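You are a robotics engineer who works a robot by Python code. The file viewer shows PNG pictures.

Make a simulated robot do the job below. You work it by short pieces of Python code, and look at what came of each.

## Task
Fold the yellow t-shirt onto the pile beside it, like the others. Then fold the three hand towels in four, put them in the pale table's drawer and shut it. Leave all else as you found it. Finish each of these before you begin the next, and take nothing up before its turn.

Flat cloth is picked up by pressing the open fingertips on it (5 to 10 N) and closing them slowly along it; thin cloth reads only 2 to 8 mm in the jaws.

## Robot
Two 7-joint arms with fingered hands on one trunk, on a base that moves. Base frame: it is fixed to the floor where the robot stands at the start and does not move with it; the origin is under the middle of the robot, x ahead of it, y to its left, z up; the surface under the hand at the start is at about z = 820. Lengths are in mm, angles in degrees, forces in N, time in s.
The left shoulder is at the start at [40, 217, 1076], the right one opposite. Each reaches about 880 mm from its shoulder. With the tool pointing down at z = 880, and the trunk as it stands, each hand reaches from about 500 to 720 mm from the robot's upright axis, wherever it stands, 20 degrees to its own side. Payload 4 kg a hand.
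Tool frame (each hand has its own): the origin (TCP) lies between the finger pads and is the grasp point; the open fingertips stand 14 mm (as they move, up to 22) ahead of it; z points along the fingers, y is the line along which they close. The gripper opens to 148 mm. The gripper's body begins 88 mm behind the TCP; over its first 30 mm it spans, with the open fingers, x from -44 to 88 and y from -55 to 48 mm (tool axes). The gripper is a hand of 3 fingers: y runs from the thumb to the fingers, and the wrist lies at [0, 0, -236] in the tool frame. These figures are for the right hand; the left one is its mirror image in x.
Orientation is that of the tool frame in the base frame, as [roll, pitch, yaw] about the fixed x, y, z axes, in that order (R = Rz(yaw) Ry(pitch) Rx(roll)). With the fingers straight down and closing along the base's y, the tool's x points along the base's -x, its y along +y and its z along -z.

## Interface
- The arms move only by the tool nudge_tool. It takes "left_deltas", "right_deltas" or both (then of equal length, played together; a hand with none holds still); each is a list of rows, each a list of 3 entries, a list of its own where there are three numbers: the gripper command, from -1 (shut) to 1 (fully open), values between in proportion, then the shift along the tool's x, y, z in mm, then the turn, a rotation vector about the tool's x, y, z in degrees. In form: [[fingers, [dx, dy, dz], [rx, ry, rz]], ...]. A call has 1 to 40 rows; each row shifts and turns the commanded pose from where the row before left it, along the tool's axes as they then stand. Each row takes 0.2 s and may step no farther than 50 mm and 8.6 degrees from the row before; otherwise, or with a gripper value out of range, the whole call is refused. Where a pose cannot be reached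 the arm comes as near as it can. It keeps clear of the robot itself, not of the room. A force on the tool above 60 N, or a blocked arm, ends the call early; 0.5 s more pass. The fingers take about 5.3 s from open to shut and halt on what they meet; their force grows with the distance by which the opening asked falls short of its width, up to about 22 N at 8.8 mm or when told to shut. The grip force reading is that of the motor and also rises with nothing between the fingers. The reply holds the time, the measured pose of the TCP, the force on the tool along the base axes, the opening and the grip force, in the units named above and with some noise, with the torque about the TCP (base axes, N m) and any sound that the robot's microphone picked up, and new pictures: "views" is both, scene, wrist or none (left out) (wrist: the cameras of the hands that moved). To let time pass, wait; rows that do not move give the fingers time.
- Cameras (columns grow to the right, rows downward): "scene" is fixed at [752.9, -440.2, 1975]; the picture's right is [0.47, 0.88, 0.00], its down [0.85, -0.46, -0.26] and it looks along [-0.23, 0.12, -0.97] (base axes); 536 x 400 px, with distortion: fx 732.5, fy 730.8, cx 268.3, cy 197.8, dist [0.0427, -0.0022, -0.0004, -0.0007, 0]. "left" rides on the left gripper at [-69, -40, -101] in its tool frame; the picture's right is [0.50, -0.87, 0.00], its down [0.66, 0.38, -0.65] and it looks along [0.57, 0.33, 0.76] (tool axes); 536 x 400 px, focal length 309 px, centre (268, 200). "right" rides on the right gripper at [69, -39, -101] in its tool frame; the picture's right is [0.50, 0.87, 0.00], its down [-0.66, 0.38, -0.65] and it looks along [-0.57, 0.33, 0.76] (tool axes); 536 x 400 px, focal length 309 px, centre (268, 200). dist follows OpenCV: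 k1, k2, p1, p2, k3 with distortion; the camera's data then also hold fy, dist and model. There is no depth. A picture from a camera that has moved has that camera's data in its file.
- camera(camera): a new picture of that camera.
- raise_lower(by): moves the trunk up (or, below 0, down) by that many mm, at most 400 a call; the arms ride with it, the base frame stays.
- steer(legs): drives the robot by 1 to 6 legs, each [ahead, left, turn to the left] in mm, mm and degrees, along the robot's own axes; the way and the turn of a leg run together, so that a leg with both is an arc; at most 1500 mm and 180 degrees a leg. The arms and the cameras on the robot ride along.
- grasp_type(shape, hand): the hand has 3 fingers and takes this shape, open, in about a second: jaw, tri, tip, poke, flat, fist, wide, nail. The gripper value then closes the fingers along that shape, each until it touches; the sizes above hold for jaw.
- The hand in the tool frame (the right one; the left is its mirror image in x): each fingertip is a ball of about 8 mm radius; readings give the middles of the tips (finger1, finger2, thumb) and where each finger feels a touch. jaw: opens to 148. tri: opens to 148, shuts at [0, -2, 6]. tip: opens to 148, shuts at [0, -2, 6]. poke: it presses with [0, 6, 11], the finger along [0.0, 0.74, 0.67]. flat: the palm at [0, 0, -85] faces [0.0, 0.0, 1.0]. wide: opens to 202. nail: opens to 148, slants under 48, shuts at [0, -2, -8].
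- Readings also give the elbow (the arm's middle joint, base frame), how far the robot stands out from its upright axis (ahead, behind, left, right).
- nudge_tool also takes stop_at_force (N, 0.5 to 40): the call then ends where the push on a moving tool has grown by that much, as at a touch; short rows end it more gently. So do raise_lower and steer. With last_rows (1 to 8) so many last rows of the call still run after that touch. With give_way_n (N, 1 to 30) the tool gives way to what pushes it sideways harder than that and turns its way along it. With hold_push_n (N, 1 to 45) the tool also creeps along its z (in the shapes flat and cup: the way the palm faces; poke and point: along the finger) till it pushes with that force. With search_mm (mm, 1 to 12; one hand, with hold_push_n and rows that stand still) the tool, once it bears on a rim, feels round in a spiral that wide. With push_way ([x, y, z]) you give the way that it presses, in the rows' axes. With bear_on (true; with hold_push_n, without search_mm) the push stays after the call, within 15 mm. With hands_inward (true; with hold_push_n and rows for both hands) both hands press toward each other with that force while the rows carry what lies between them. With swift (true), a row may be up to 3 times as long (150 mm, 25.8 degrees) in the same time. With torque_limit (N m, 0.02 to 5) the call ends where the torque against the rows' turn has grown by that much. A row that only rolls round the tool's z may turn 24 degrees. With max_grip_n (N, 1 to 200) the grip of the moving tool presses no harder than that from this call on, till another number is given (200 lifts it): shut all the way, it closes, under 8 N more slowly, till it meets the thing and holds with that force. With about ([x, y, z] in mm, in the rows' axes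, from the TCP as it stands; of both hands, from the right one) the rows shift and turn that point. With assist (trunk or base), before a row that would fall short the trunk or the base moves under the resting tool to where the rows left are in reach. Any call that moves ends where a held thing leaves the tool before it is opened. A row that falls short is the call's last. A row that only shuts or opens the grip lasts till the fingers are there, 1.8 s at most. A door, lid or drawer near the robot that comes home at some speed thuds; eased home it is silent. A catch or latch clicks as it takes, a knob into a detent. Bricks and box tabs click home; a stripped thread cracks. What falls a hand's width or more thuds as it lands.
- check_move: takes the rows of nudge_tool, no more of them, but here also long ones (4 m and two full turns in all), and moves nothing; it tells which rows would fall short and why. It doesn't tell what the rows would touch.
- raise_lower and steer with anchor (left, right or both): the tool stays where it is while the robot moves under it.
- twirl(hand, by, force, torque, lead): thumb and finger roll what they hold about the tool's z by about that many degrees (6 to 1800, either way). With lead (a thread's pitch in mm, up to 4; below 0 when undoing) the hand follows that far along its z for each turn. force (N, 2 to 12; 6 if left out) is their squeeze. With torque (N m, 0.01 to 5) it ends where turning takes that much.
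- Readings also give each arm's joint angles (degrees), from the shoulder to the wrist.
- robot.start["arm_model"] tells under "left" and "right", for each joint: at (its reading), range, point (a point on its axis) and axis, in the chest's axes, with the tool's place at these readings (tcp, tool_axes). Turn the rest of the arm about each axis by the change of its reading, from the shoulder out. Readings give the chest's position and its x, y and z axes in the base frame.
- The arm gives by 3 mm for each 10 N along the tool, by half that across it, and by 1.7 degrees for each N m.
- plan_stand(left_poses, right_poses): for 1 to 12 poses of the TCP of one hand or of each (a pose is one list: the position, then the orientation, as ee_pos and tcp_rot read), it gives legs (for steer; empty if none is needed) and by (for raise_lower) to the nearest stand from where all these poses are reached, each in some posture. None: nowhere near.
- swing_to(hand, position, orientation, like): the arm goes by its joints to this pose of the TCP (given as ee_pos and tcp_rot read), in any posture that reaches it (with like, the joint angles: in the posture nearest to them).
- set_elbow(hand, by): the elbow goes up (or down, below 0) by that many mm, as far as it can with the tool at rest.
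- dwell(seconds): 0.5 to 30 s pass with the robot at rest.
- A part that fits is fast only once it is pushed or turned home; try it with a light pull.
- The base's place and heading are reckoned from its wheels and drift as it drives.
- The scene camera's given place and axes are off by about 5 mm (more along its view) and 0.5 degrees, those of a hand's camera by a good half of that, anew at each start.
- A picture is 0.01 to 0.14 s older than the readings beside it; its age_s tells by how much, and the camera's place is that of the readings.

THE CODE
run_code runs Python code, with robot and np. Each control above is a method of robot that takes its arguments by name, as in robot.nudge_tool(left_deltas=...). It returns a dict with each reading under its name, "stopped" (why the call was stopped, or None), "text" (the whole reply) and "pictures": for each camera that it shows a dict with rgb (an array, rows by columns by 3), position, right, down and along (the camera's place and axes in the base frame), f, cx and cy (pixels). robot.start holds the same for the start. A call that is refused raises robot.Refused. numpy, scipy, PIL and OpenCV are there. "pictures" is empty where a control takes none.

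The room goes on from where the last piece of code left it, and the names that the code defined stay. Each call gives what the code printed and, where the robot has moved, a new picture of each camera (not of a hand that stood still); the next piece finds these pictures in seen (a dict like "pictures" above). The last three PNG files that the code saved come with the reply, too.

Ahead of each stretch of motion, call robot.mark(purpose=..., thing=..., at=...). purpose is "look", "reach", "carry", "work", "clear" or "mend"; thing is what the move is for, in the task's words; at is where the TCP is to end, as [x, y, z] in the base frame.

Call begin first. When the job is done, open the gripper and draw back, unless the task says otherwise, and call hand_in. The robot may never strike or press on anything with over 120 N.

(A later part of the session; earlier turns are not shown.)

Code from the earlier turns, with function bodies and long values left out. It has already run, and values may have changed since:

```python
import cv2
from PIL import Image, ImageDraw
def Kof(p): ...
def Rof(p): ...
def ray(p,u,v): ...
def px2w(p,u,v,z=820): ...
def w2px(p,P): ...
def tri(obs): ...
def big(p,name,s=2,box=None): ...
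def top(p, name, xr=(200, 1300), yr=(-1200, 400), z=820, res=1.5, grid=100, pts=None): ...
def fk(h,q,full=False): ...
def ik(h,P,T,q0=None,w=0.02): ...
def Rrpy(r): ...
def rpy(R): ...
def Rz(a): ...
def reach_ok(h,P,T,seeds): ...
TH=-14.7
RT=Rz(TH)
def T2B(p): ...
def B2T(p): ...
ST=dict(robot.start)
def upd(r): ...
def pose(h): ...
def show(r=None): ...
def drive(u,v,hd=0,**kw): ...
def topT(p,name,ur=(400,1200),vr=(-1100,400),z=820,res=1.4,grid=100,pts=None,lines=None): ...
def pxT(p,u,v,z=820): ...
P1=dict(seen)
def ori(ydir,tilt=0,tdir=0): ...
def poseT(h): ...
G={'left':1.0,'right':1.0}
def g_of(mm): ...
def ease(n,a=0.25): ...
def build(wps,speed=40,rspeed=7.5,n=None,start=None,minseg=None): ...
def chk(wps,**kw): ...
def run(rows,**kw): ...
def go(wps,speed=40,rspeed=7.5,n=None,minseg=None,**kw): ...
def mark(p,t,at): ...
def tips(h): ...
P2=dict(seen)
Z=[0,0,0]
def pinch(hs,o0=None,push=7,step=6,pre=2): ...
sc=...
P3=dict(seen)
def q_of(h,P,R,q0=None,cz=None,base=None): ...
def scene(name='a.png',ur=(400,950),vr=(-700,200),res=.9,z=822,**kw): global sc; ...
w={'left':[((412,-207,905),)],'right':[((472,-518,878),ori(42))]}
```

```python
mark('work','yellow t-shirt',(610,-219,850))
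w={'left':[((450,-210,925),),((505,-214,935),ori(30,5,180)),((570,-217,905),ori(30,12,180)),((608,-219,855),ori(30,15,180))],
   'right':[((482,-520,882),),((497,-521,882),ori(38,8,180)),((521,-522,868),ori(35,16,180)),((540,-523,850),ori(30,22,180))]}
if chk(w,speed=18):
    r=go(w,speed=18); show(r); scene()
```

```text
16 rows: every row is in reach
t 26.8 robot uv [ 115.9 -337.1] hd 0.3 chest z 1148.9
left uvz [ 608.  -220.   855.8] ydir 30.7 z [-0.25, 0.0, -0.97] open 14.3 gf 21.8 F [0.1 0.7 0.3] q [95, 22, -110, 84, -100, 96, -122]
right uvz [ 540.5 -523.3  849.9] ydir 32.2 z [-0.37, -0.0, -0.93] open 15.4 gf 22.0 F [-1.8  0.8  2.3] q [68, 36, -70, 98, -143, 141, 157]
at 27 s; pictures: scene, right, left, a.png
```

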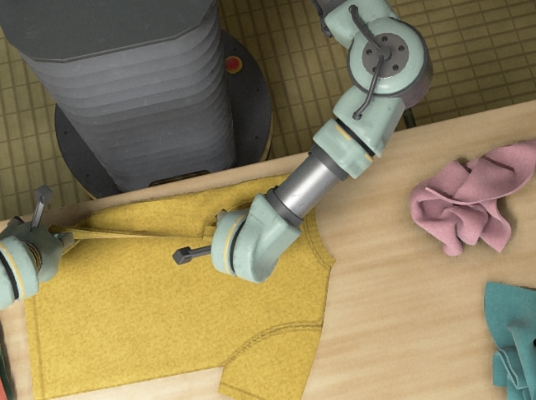

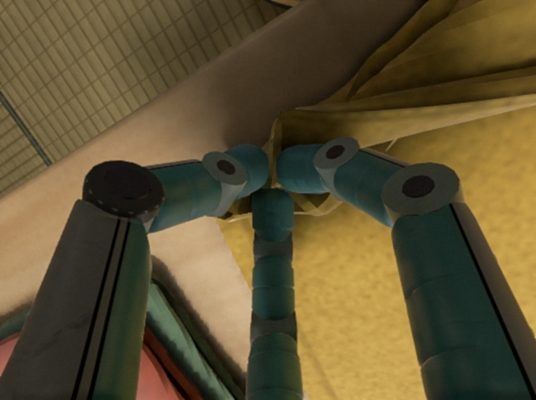

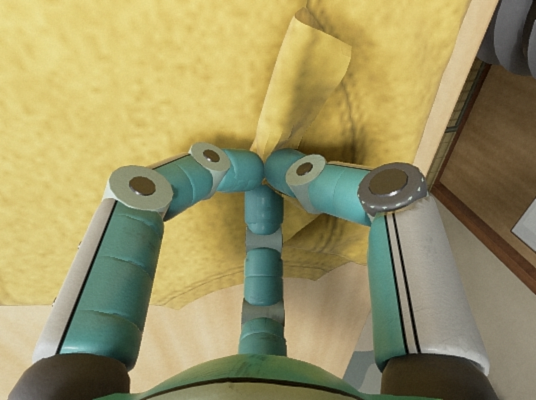

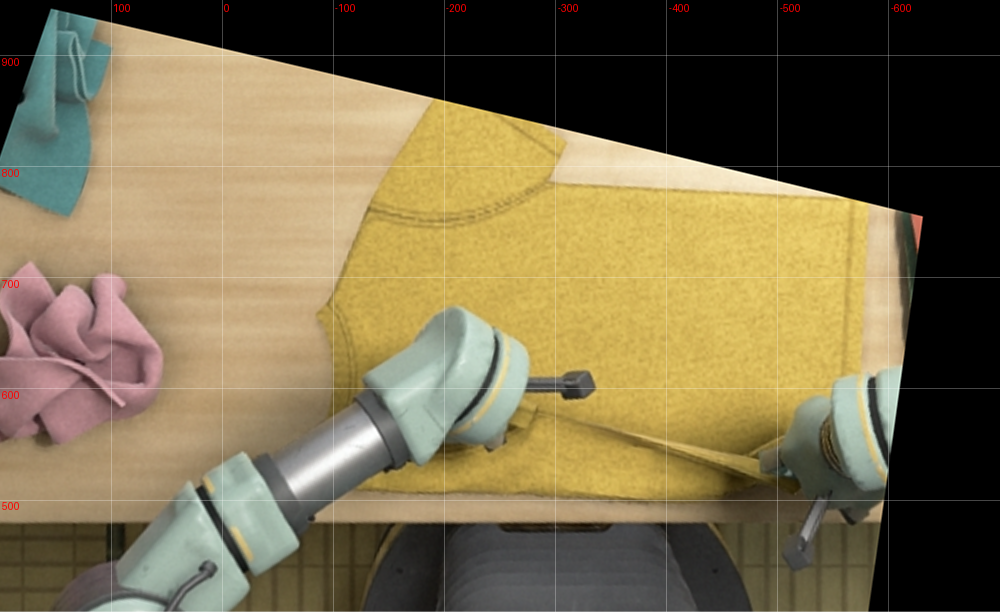

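```python
mark('clear','yellow t-shirt',(622,-220,846))
w={'left':[((612,-220,847),ori(30,12,180),-1),((622,-220,846),ori(30,5,180),g_of(42))],
   'right':[((544,-523,846),ori(30,20,180),-1),((554,-523,846),ori(30,8,180),g_of(42))]}
r=go(w,speed=10,minseg=[1,5]); show(r); scene()
```

```text
t 29.1 robot uv [ 115.9 -337.1] hd 0.3 chest z 1147.8
left uvz [ 621.7 -219.8  846.1] ydir 29.9 z [-0.09, -0.01, -1.0] open 44.4 gf 0.1 F [-0.4  0.1  0.4] q [95, 24, -110, 91, -107, 88, -113]
right uvz [ 553.9 -522.8  846.6] ydir 30.2 z [-0.14, 0.01, -0.99] open 42.1 gf 0.1 F [-0.8 -0.  -0.1] q [63, 38, -64, 108, -151, 136, 164]
at 29 s; pictures: scene, right, left, a.png
```

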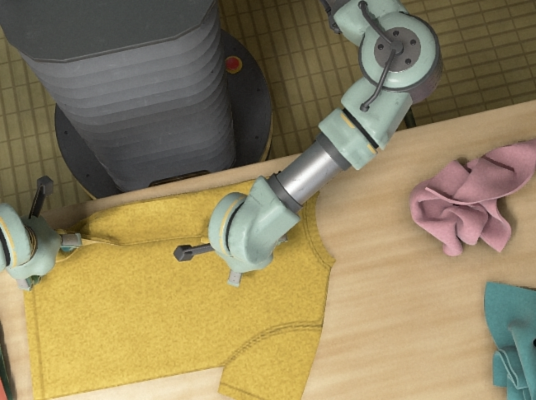

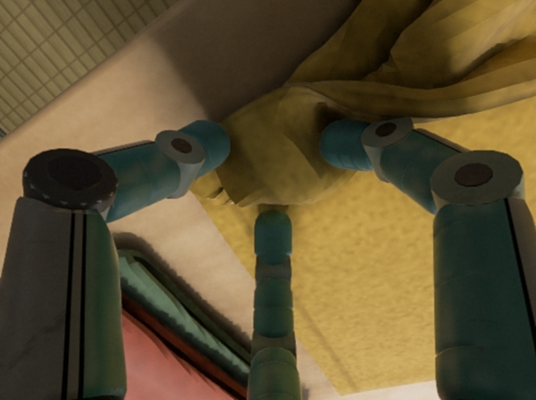

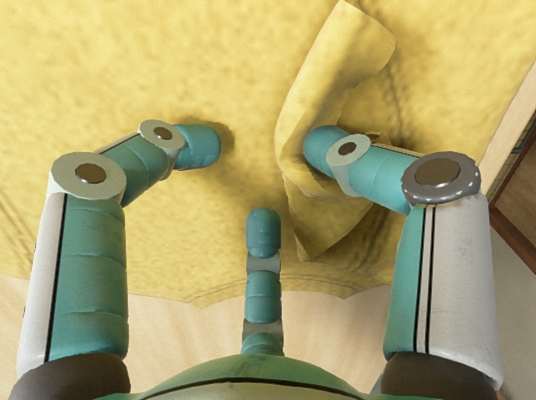

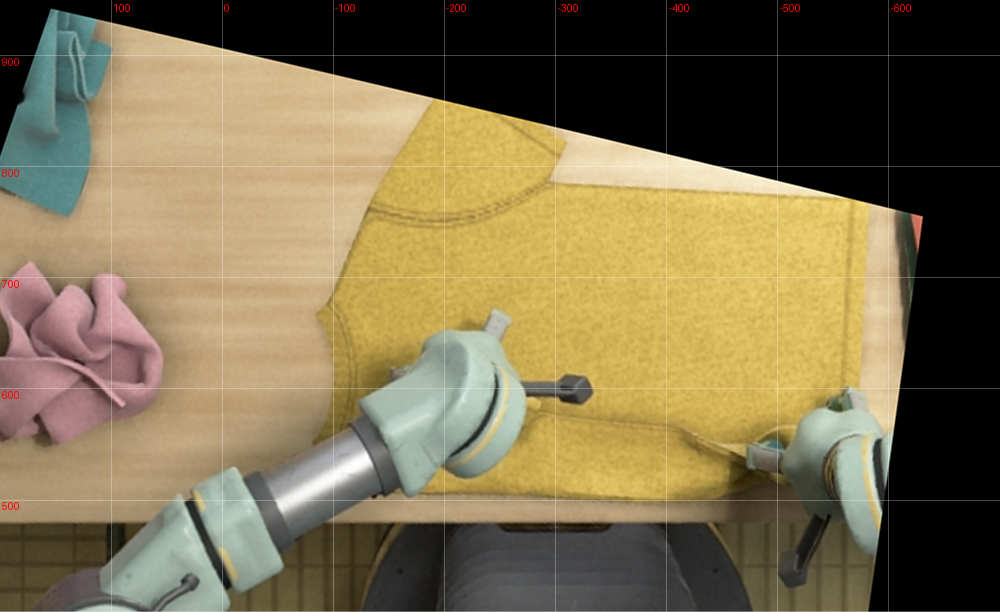

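```python
mark('work','yellow t-shirt',(690,-222,844))
w={'left':[((640,-220,843),ori(30)),((692,-224,843),)],
   'right':[((570,-526,844),ori(30)),((615,-535,844),)]}
r=go(w,speed=12); show(r); scene()
```

```text
t 31.2 robot uv [ 115.9 -337.1] hd 0.3 chest z 1147.8
left uvz [ 691.7 -224.1  843.3] ydir 30.0 z [0.01, 0.01, -1.0] open 44.4 gf 0.0 F [-0.   0.4 -0.3] q [94, 19, -110, 76, -108, 86, -120]
right uvz [ 615.  -534.7  843.3] ydir 30.0 z [-0.0, -0.0, -1.0] open 42.1 gf 0.0 F [-1.  -0.1  0.7] q [64, 37, -64, 102, -155, 130, 161]
at 31 s; pictures: scene, right, left, a.png
```

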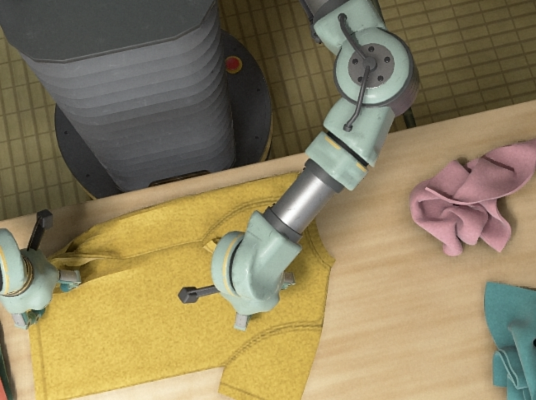

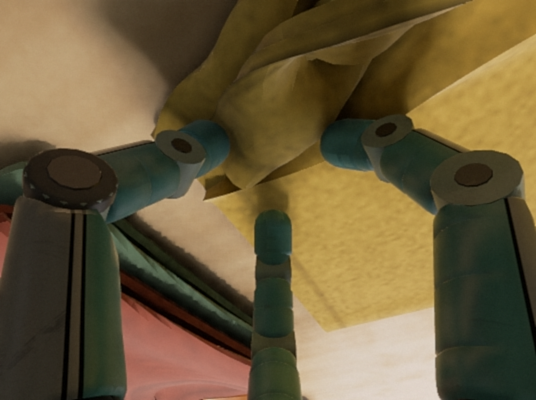

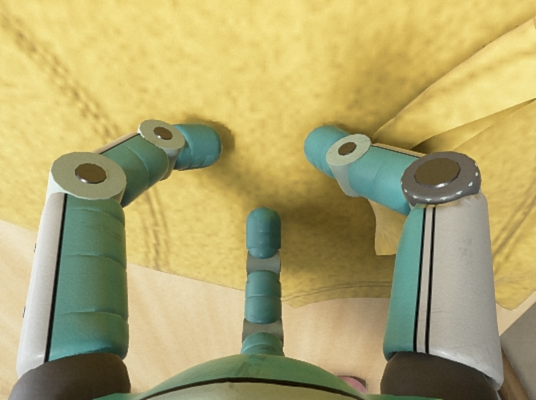

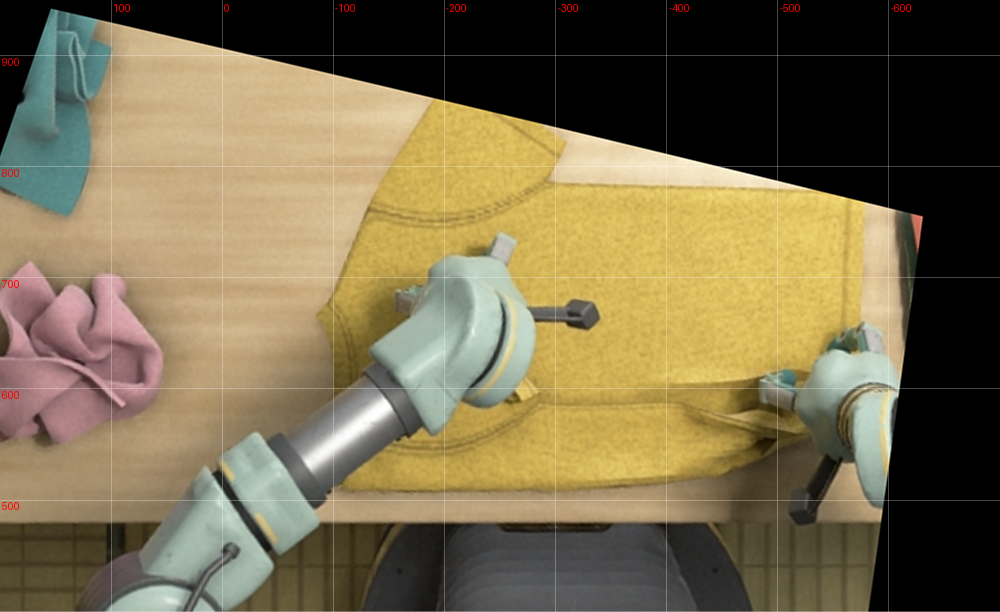

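```python
mark('clear','yellow t-shirt',(640,-560,930))
w={'left':[((694,-222,880),),((720,-130,960),)],
   'right':[((612,-535,880),),((600,-580,950),ori(60))]}
if chk(w,speed=30):
    r=go(w,speed=30); show(r); scene(res=.6,ur=(450,900),vr=(-650,-50))
```

```text
7 rows: every row is in reach
t 33.1 robot uv [ 115.9 -337.1] hd 0.3 chest z 1148.4
left uvz [ 720.7 -129.7  959.8] ydir 30.0 z [0.01, 0.0, -1.0] open 44.4 gf 0.0 F [ 0.2 -0.4  0. ] q [106, 27, -112, 71, -102, 97, -140]
right uvz [ 599.8 -580.4  950.1] ydir 60.2 z [0.0, 0.0, -1.0] open 41.9 gf 0.0 F [-0.4  0.1  0.8] q [82, 47, -71, 106, -139, 131, 131]
at 33 s; pictures: scene, right, left, a.png
```

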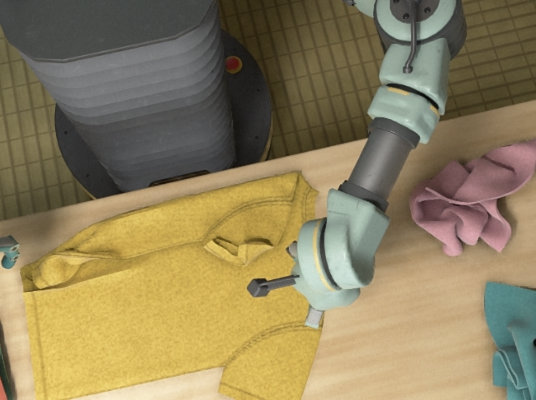

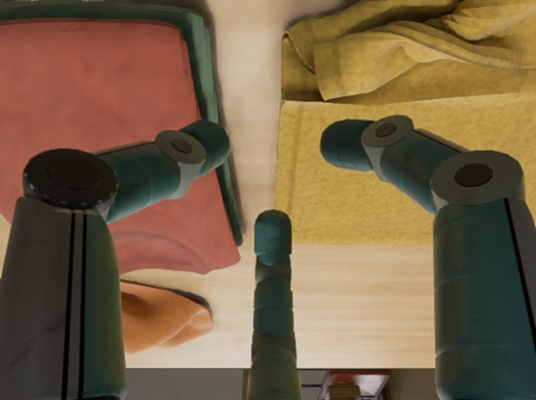

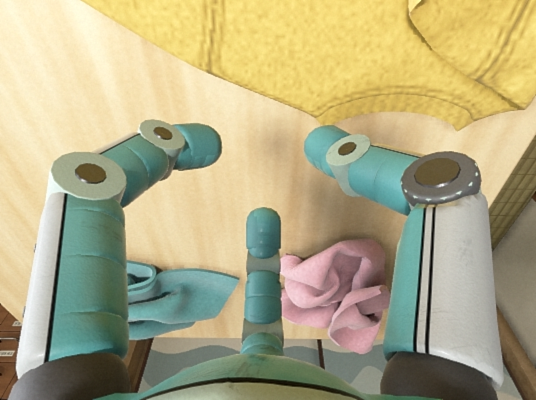

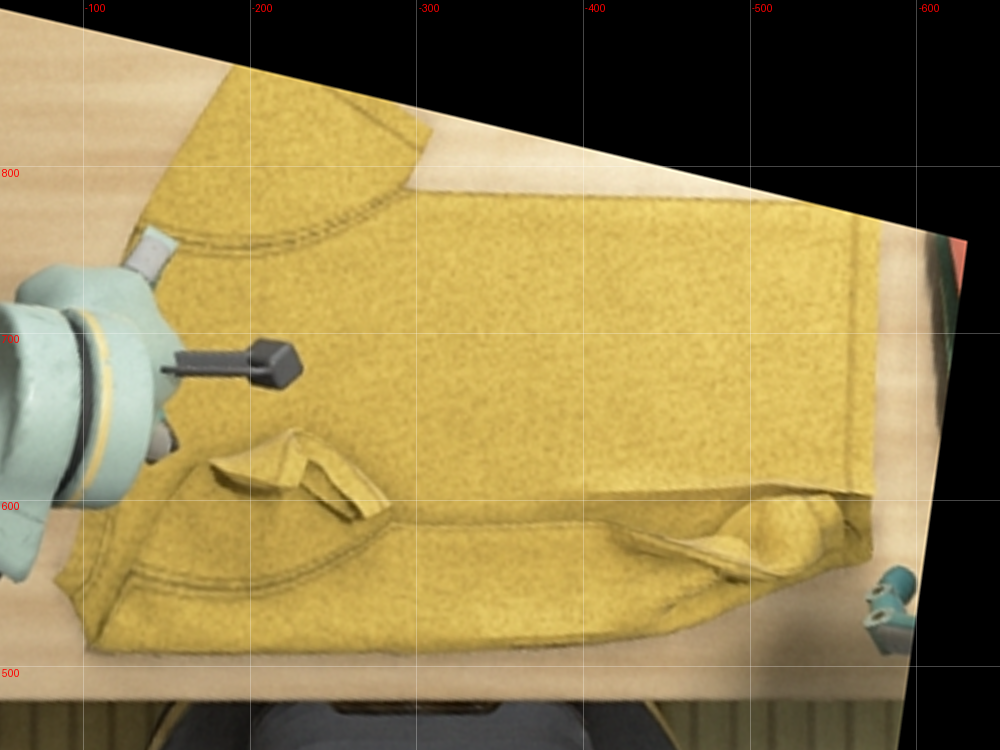

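```python
def avg(cam,n=4):
    ps=[robot.camera(camera=cam)['pictures'][cam] for i in range(n)]
    p=dict(ps[-1]); p['rgb']=np.clip(np.mean([q['rgb'] for q in ps],0)+.5,0,255).astype(np.uint8); return p
def enh(name,g=1.0):
    im=np.array(Image.open(name)); lab=cv2.cvtColor(im,cv2.COLOR_RGB2LAB); lab[...,0]=cv2.createCLAHE(2.0*g,(3,3)).apply(lab[...,0]); Image.fromarray(cv2.cvtColor(lab,cv2.COLOR_LAB2RGB)).save(name)
pr=avg('right'); ps=avg('scene')
big(pr,'a.png',4.2,(256,0,536,160)); enh('a.png')
topT(ps,'b.png',ur=(480,680),vr=(-620,-360),res=.26,z=826,grid=20); enh('b.png')
topT(pr,'c.png',ur=(480,680),vr=(-620,-360),res=.26,z=826,grid=20); enh('c.png')
```

```text
at 33 s; pictures: a.png, b.png, c.png
```

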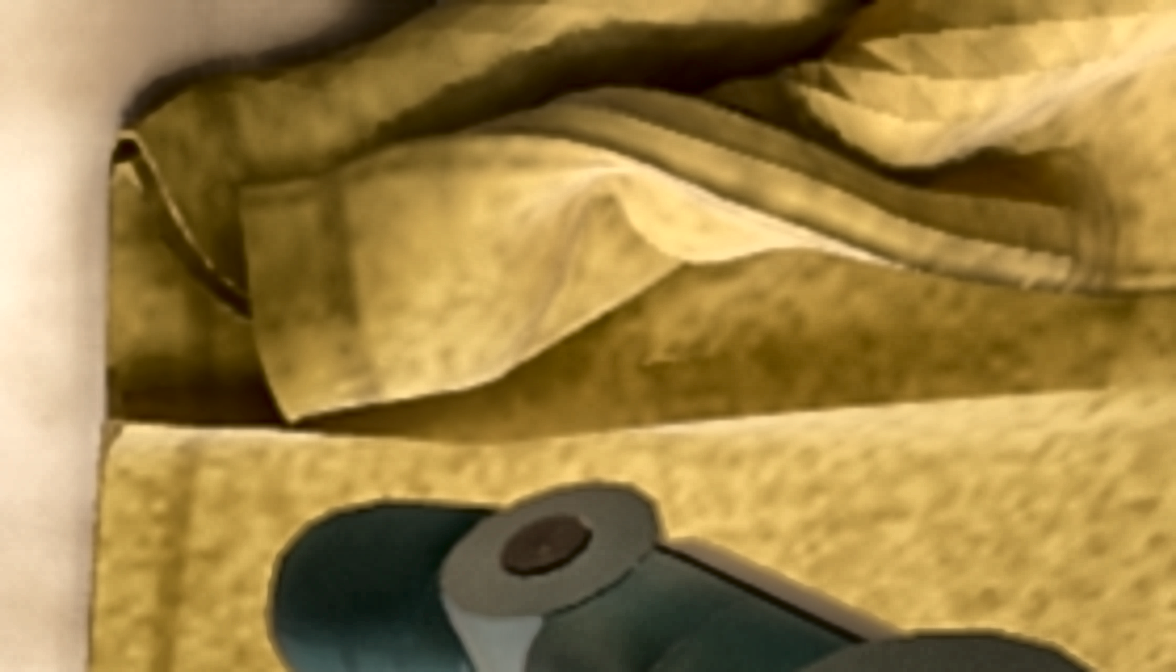

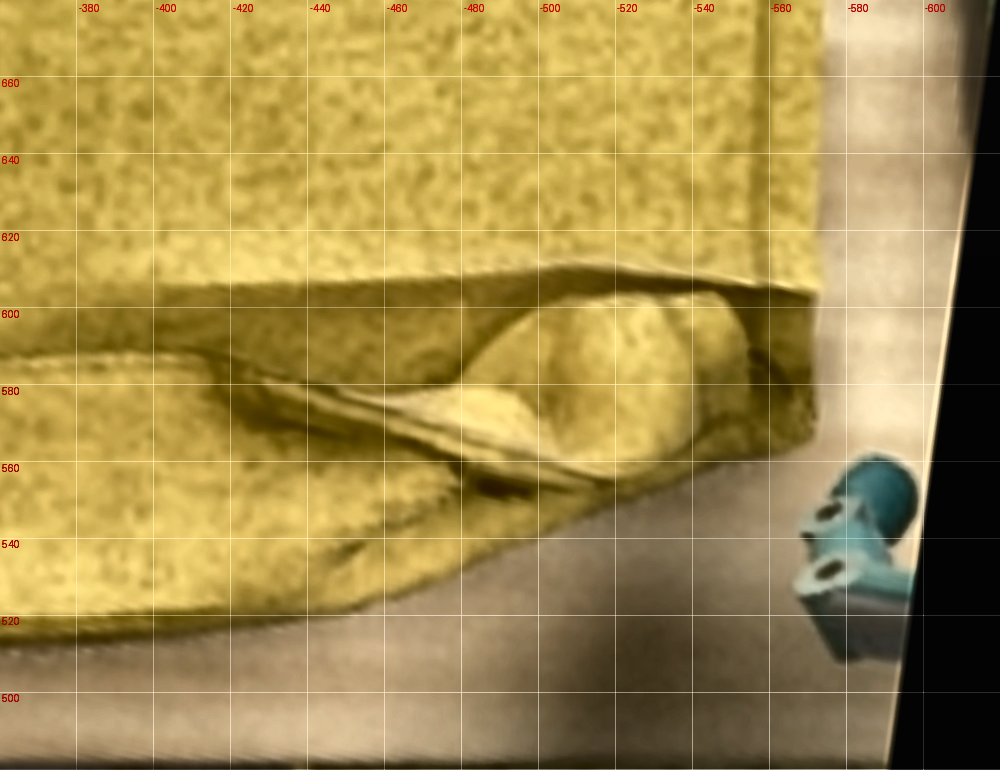

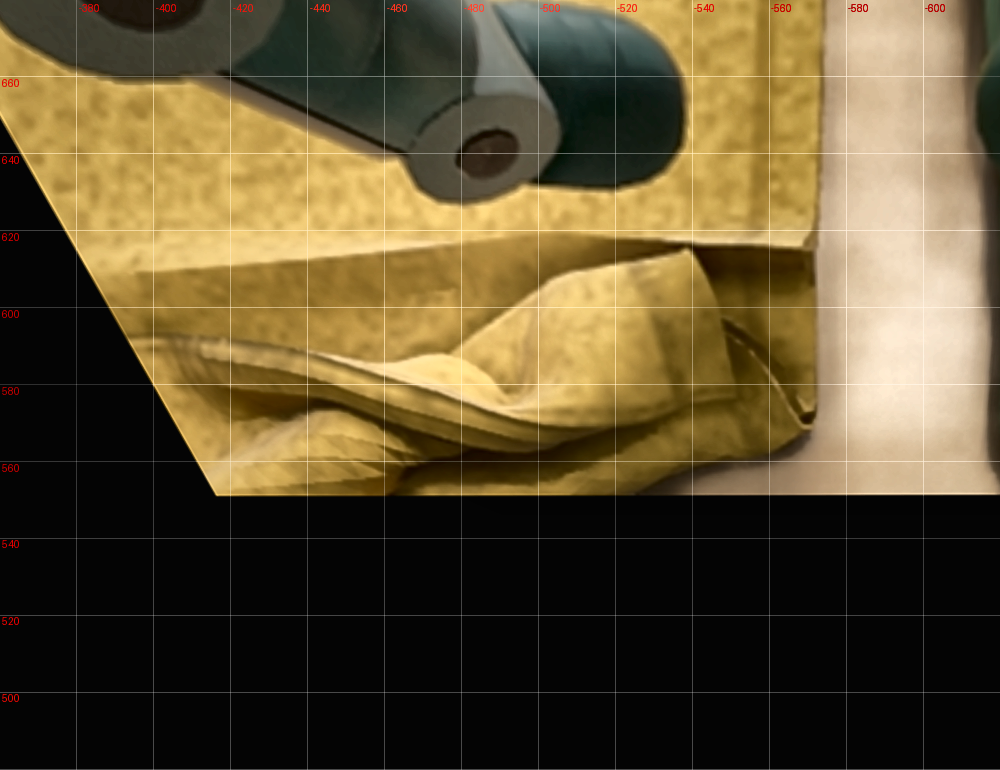

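```python
mark('mend','yellow t-shirt',(570,-533,845))
w={'right':[((570,-534,885),ori(35),g_of(32)),((570,-533,845),)]}
if chk(w,speed=22):
    r=go(w,speed=22); show(r)
    big(avg('right',2),'a.png',3,(100,20,440,300)); enh('a.png')
```

```text
7 rows: every row is in reach
t 35.0 robot uv [ 115.9 -337.1] hd 0.3 chest z 1148.5
left uvz [ 720.5 -129.8  959.8] ydir 30.0 z [0.01, 0.0, -1.0] open 44.4 gf 0.1 F [ 0.3 -0.  -0.2] q [106, 27, -112, 71, -102, 97, -140]
right uvz [ 570.3 -532.8  844.6] ydir 34.8 z [0.0, 0.0, -1.0] open 32.9 gf 0.1 F [-0.2 -0.7  1.9] q [64, 41, -67, 112, -152, 128, 165]
at 35 s; pictures: scene, right, a.png
```

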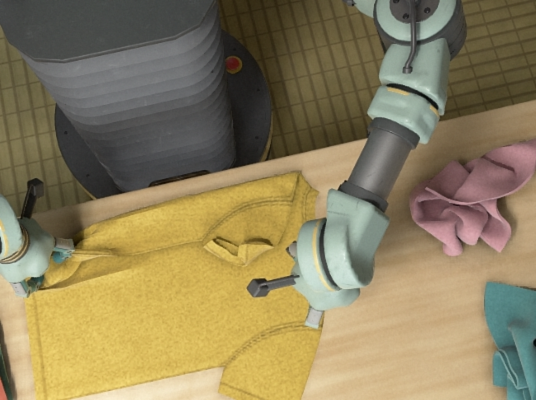

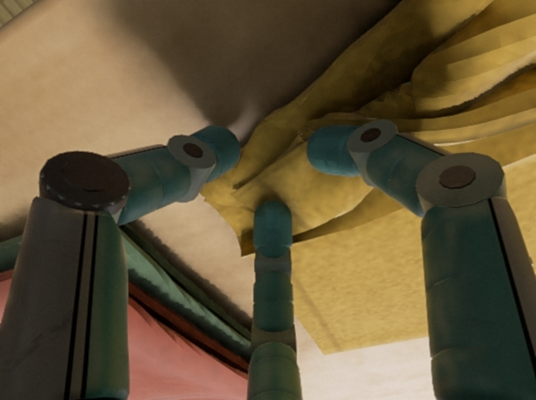

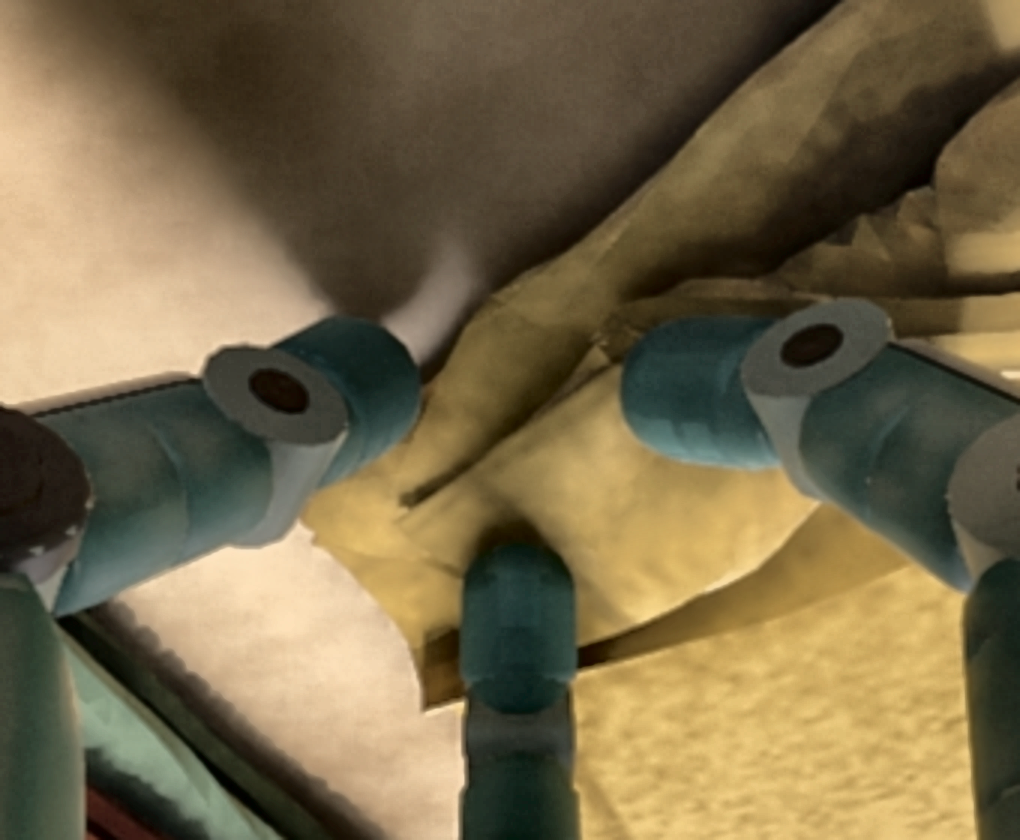

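```python
r=run({'right':[[G['right'],[0,0,2],Z],[g_of(25),Z,Z],[g_of(19),[0,0,1],Z],[g_of(12),[0,0,1],Z],[-1,Z,Z],[-1,Z,Z]]}); show(r)
big(avg('right',2),'a.png',3,(100,20,440,300)); enh('a.png')
```

```text
t 37.0 robot uv [ 115.9 -337.1] hd 0.3 chest z 1148.5
left uvz [ 720.5 -129.7  959.8] ydir 30.0 z [0.01, 0.0, -1.0] open 44.4 gf 0.1 F [-0.2 -0.3  0.1] q [106, 27, -112, 71, -102, 97, -140]
right uvz [ 570.3 -532.7  841.1] ydir 34.9 z [-0.0, -0.0, -1.0] open 17.9 gf 21.8 F [-0.8  0.2  2.1] q [64, 41, -67, 112, -152, 127, 165]
at 37 s; pictures: scene, right, a.png
```

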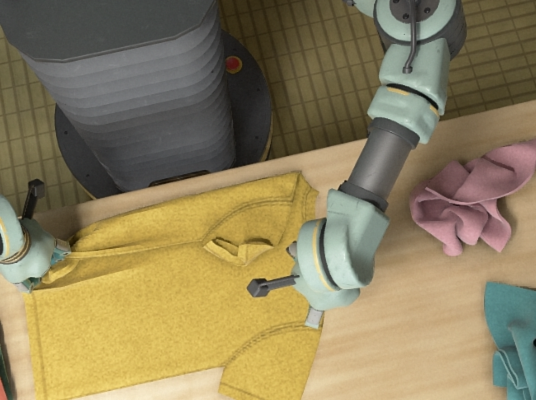

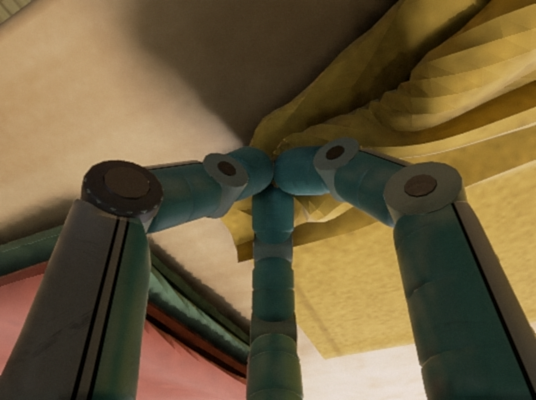

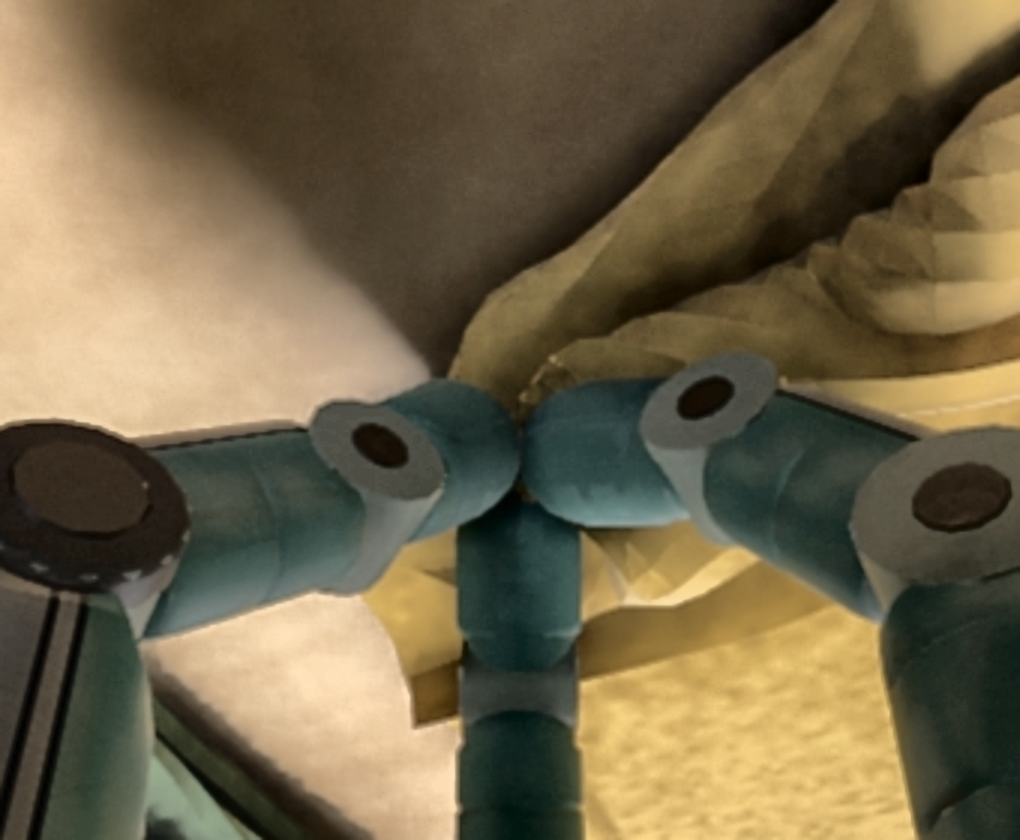

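```python
print(tips('right'), ST.get('right_touch'))
r=go({'right':[((550,-536,868),)]},speed=12); show(r)
big(avg('right',2),'a.png',3,(100,20,440,300)); enh('a.png')
```

```text
[[  7.7   4.7   2.9]
 [ -7.7   4.3   1.3]
 [  0.5 -10.3   2. ]] [None, None, [-0.1, -11.3, 11.6]]
t 38.4 robot uv [ 115.9 -337.1] hd 0.3 chest z 1148.4
left uvz [ 720.6 -129.8  959.7] ydir 30.0 z [0.01, 0.0, -1.0] open 44.4 gf 0.0 F [0.1 0.  0.2] q [106, 27, -112, 71, -102, 97, -140]
right uvz [ 549.5 -535.9  867.3] ydir 34.9 z [-0.0, -0.0, -1.0] open 17.2 gf 21.8 F [-0.4 -0.   0.4] q [66, 43, -66, 118, -150, 131, 167]
at 39 s; pictures: scene, right, a.png
```

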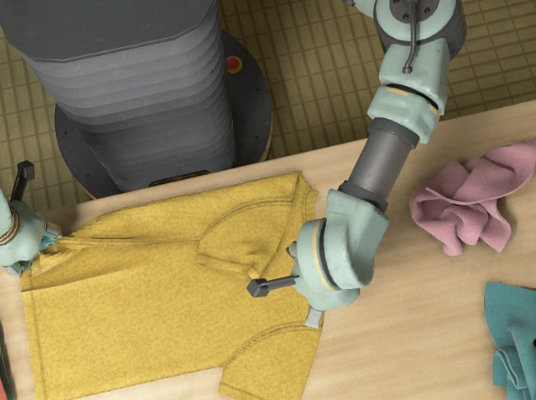

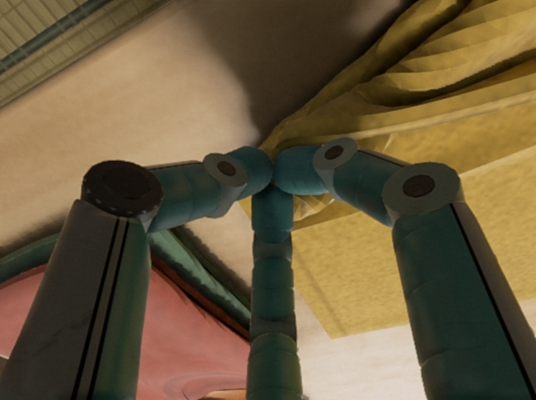

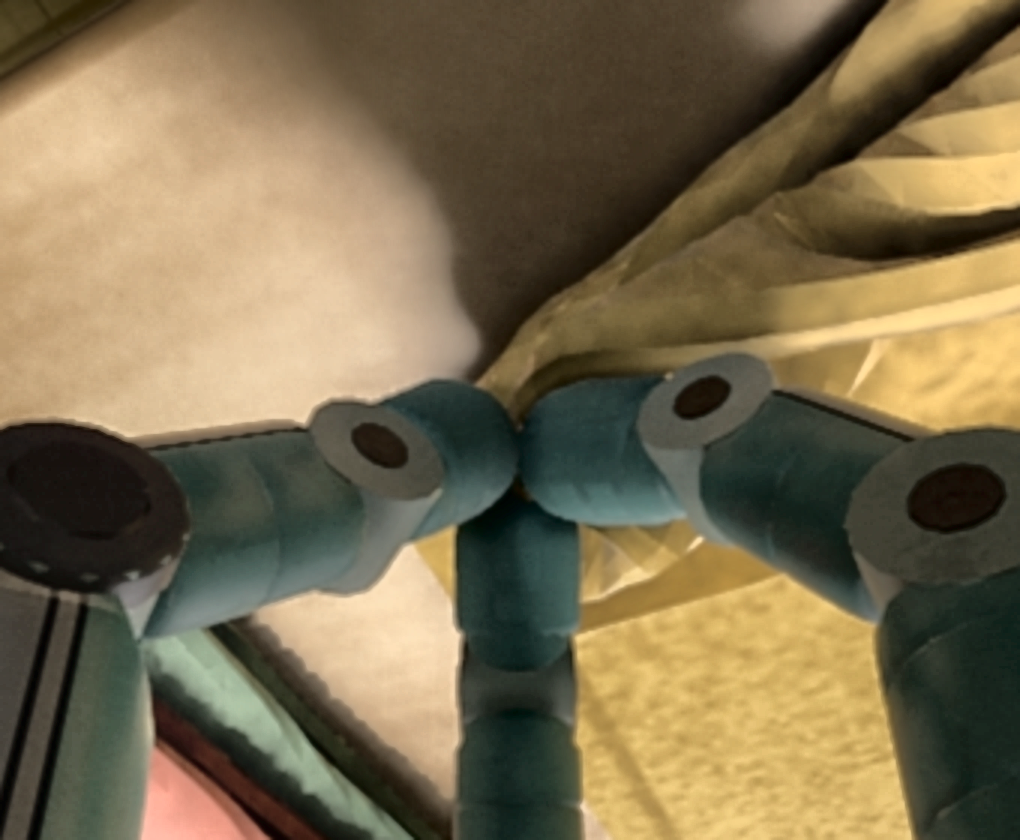

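```python
w={'right':[((500,-536,872),ori(38))]}
if chk(w,speed=12):
    r=go(w,speed=12); show(r)
    big(avg('right',2),'b.png',2); enh('b.png')
    scene(res=.6,ur=(430,900),vr=(-650,-50)); enh('a.png')
```

```text
5 rows: every row is in reach
t 40.2 robot uv [ 115.9 -337.1] hd 0.3 chest z 1148.5
left uvz [ 720.4 -129.8  959.8] ydir 30.0 z [0.01, 0.0, -1.0] open 44.4 gf 0.1 F [ 0.  -0.4  0.1] q [106, 27, -112, 71, -102, 97, -140]
right uvz [ 499.9 -535.8  872.5] ydir 37.9 z [0.0, 0.0, -1.0] open 17.2 gf 22.2 F [-0.5  0.2  0.2] q [64, 46, -65, 129, -150, 133, 171]
at 41 s; pictures: scene, right, b.png, a.png
```

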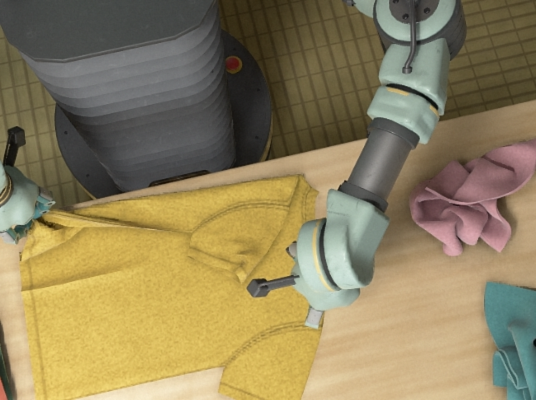

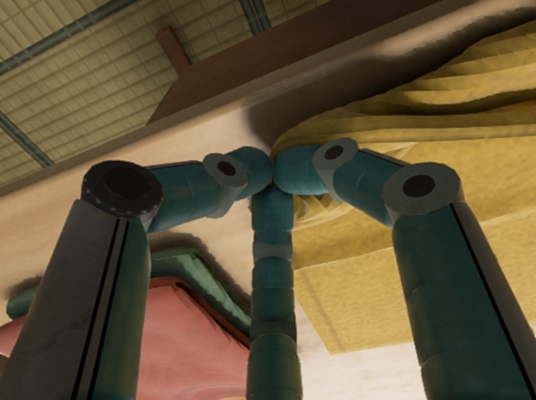

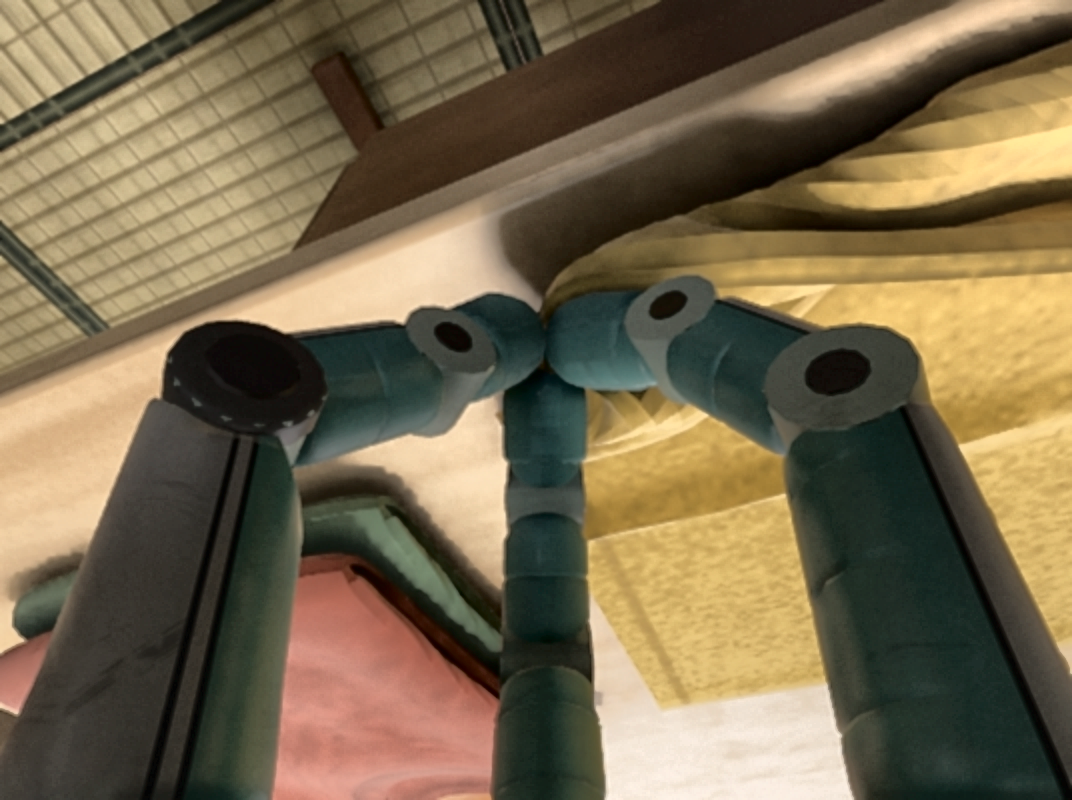

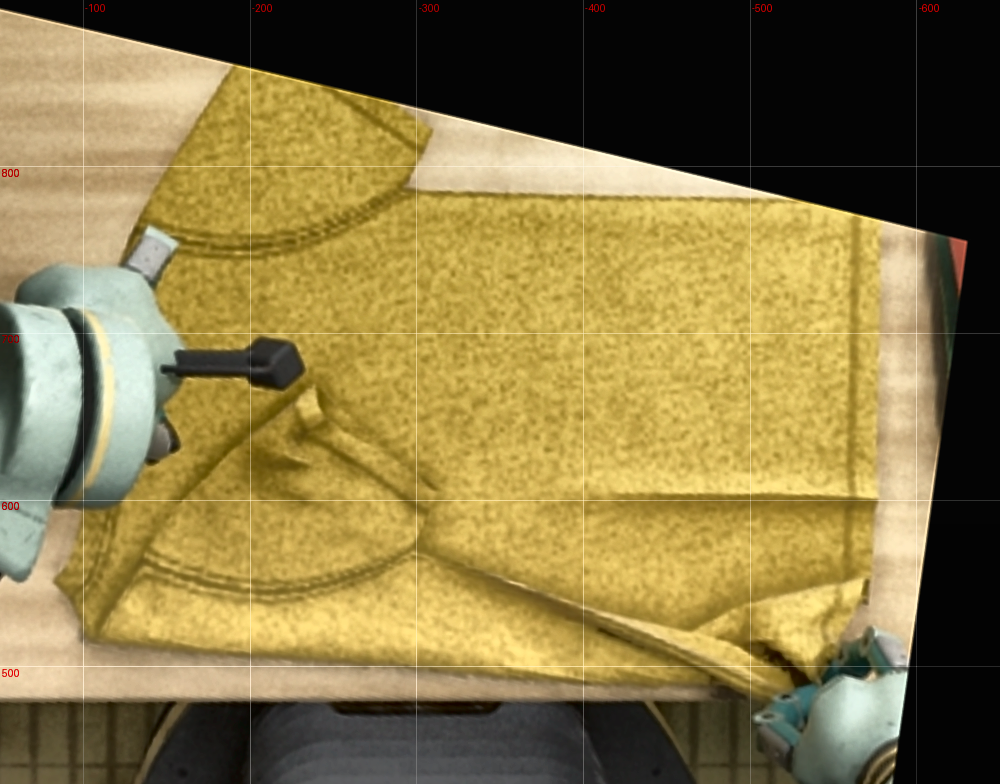

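```python
w={'right':[((452,-520,895),ori(50))]}
if chk(w,speed=12):
    r=go(w,speed=12); show(r)
    big(avg('right',2),'b.png',2); enh('b.png')
    scene(res=.6,ur=(400,900),vr=(-650,-50)); enh('a.png')
```

```text
6 rows: every row is in reach
t 42.3 robot uv [ 115.9 -337.1] hd 0.3 chest z 1148.5
left uvz [ 720.6 -129.8  959.7] ydir 30.0 z [0.01, 0.0, -1.0] open 44.4 gf 0.1 F [-0.  -0.2  0. ] q [106, 27, -112, 71, -102, 97, -140]
right uvz [ 452.7 -519.6  894.5] ydir 49.8 z [0.0, -0.0, -1.0] open 15.2 gf 21.6 F [ 0.  -0.5 -0.1] q [68, 44, -66, 139, -147, 137, 169]
at 43 s; pictures: scene, right, b.png, a.png
```

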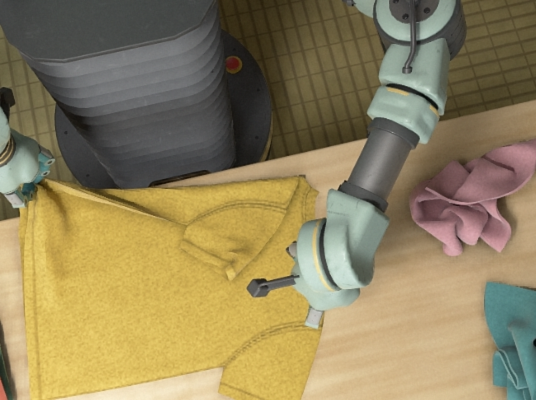

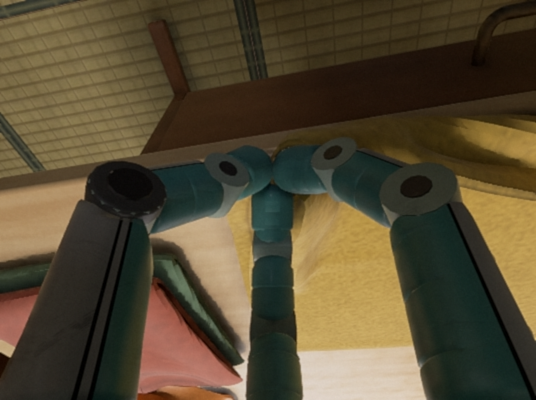

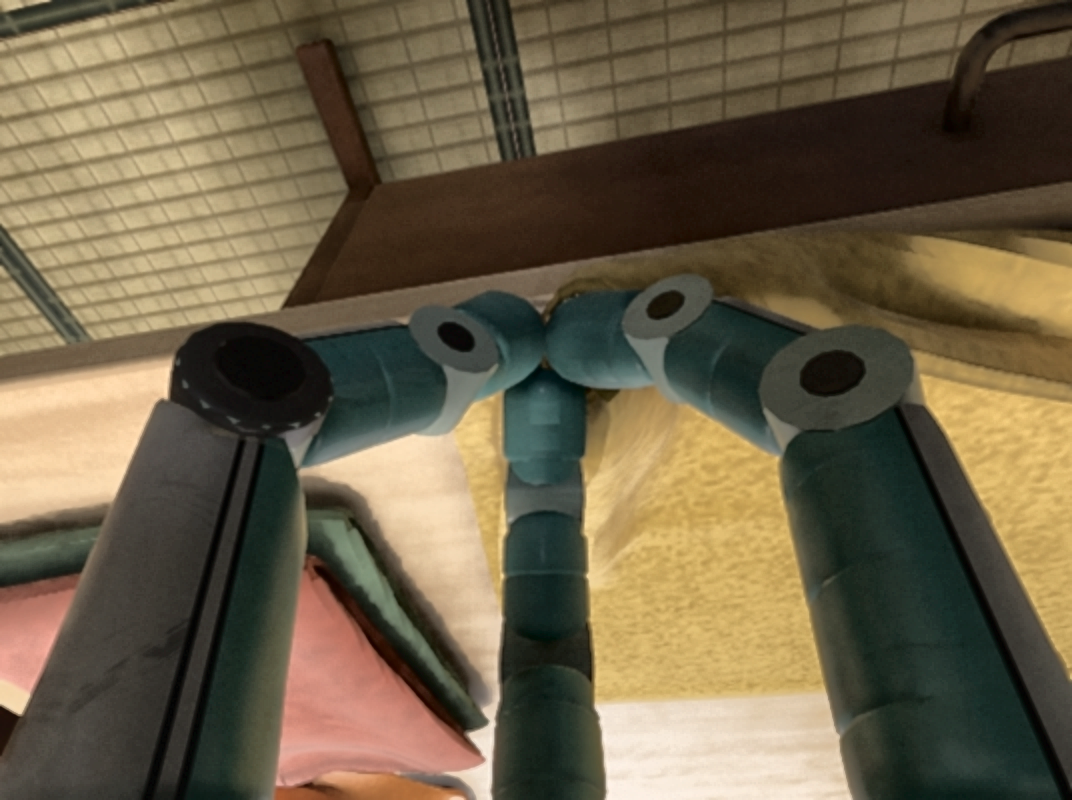

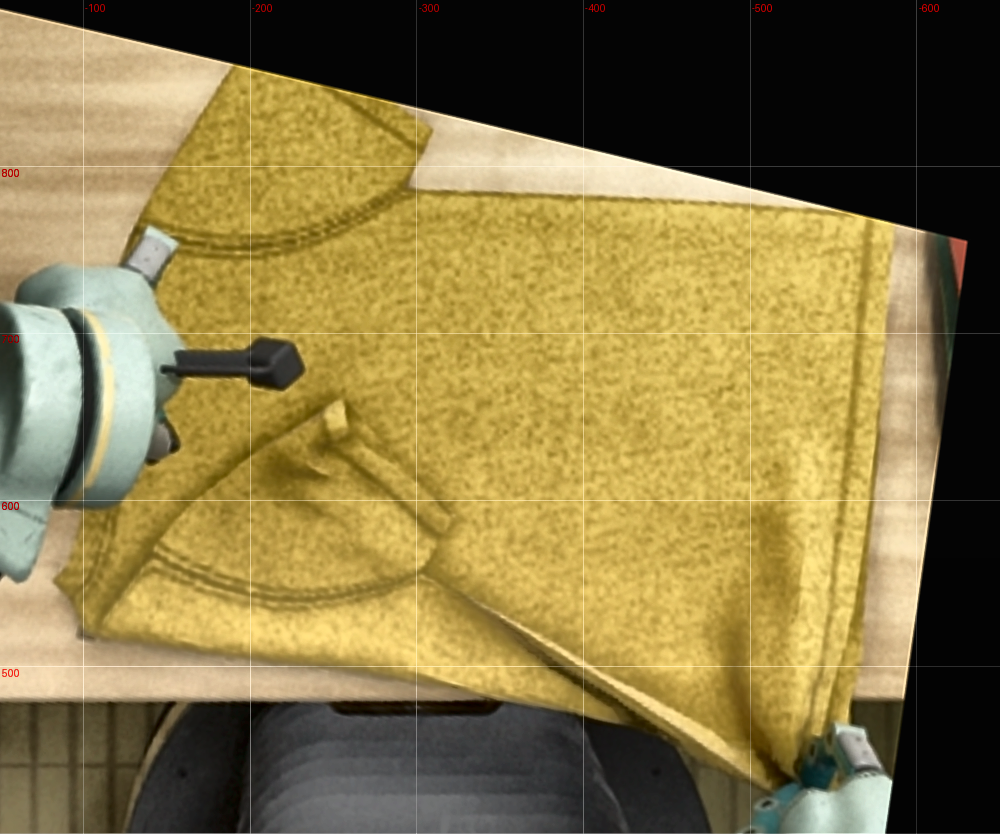

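```python
mark('work','yellow t-shirt',(556,-556,843))
w={'right':[((472,-535,890),),((502,-548,884),ori(42)),((534,-554,864),ori(36,8,180)),((556,-556,846),ori(32,15,180))]}
if chk(w,speed=14):
    r=go(w,speed=14); show(r)
    big(avg('right',2),'b.png',2); enh('b.png')
    scene(res=.6,ur=(400,900),vr=(-650,-50)); enh('a.png')
```

```text
11 rows: every row is in reach
t 45.2 robot uv [ 115.9 -337.1] hd 0.3 chest z 1148.4
left uvz [ 720.6 -129.8  959.7] ydir 30.0 z [0.01, 0.0, -1.0] open 44.4 gf 0.1 F [-0.1 -0.7  0.1] q [106, 27, -112, 71, -102, 97, -140]
right uvz [ 555.2 -556.   846. ] ydir 32.8 z [-0.26, 0.0, -0.97] open 14.0 gf 21.9 F [-1.5  1.1  1.6] q [67, 41, -70, 101, -142, 134, 157]
at 45 s; pictures: scene, right, b.png, a.png
```

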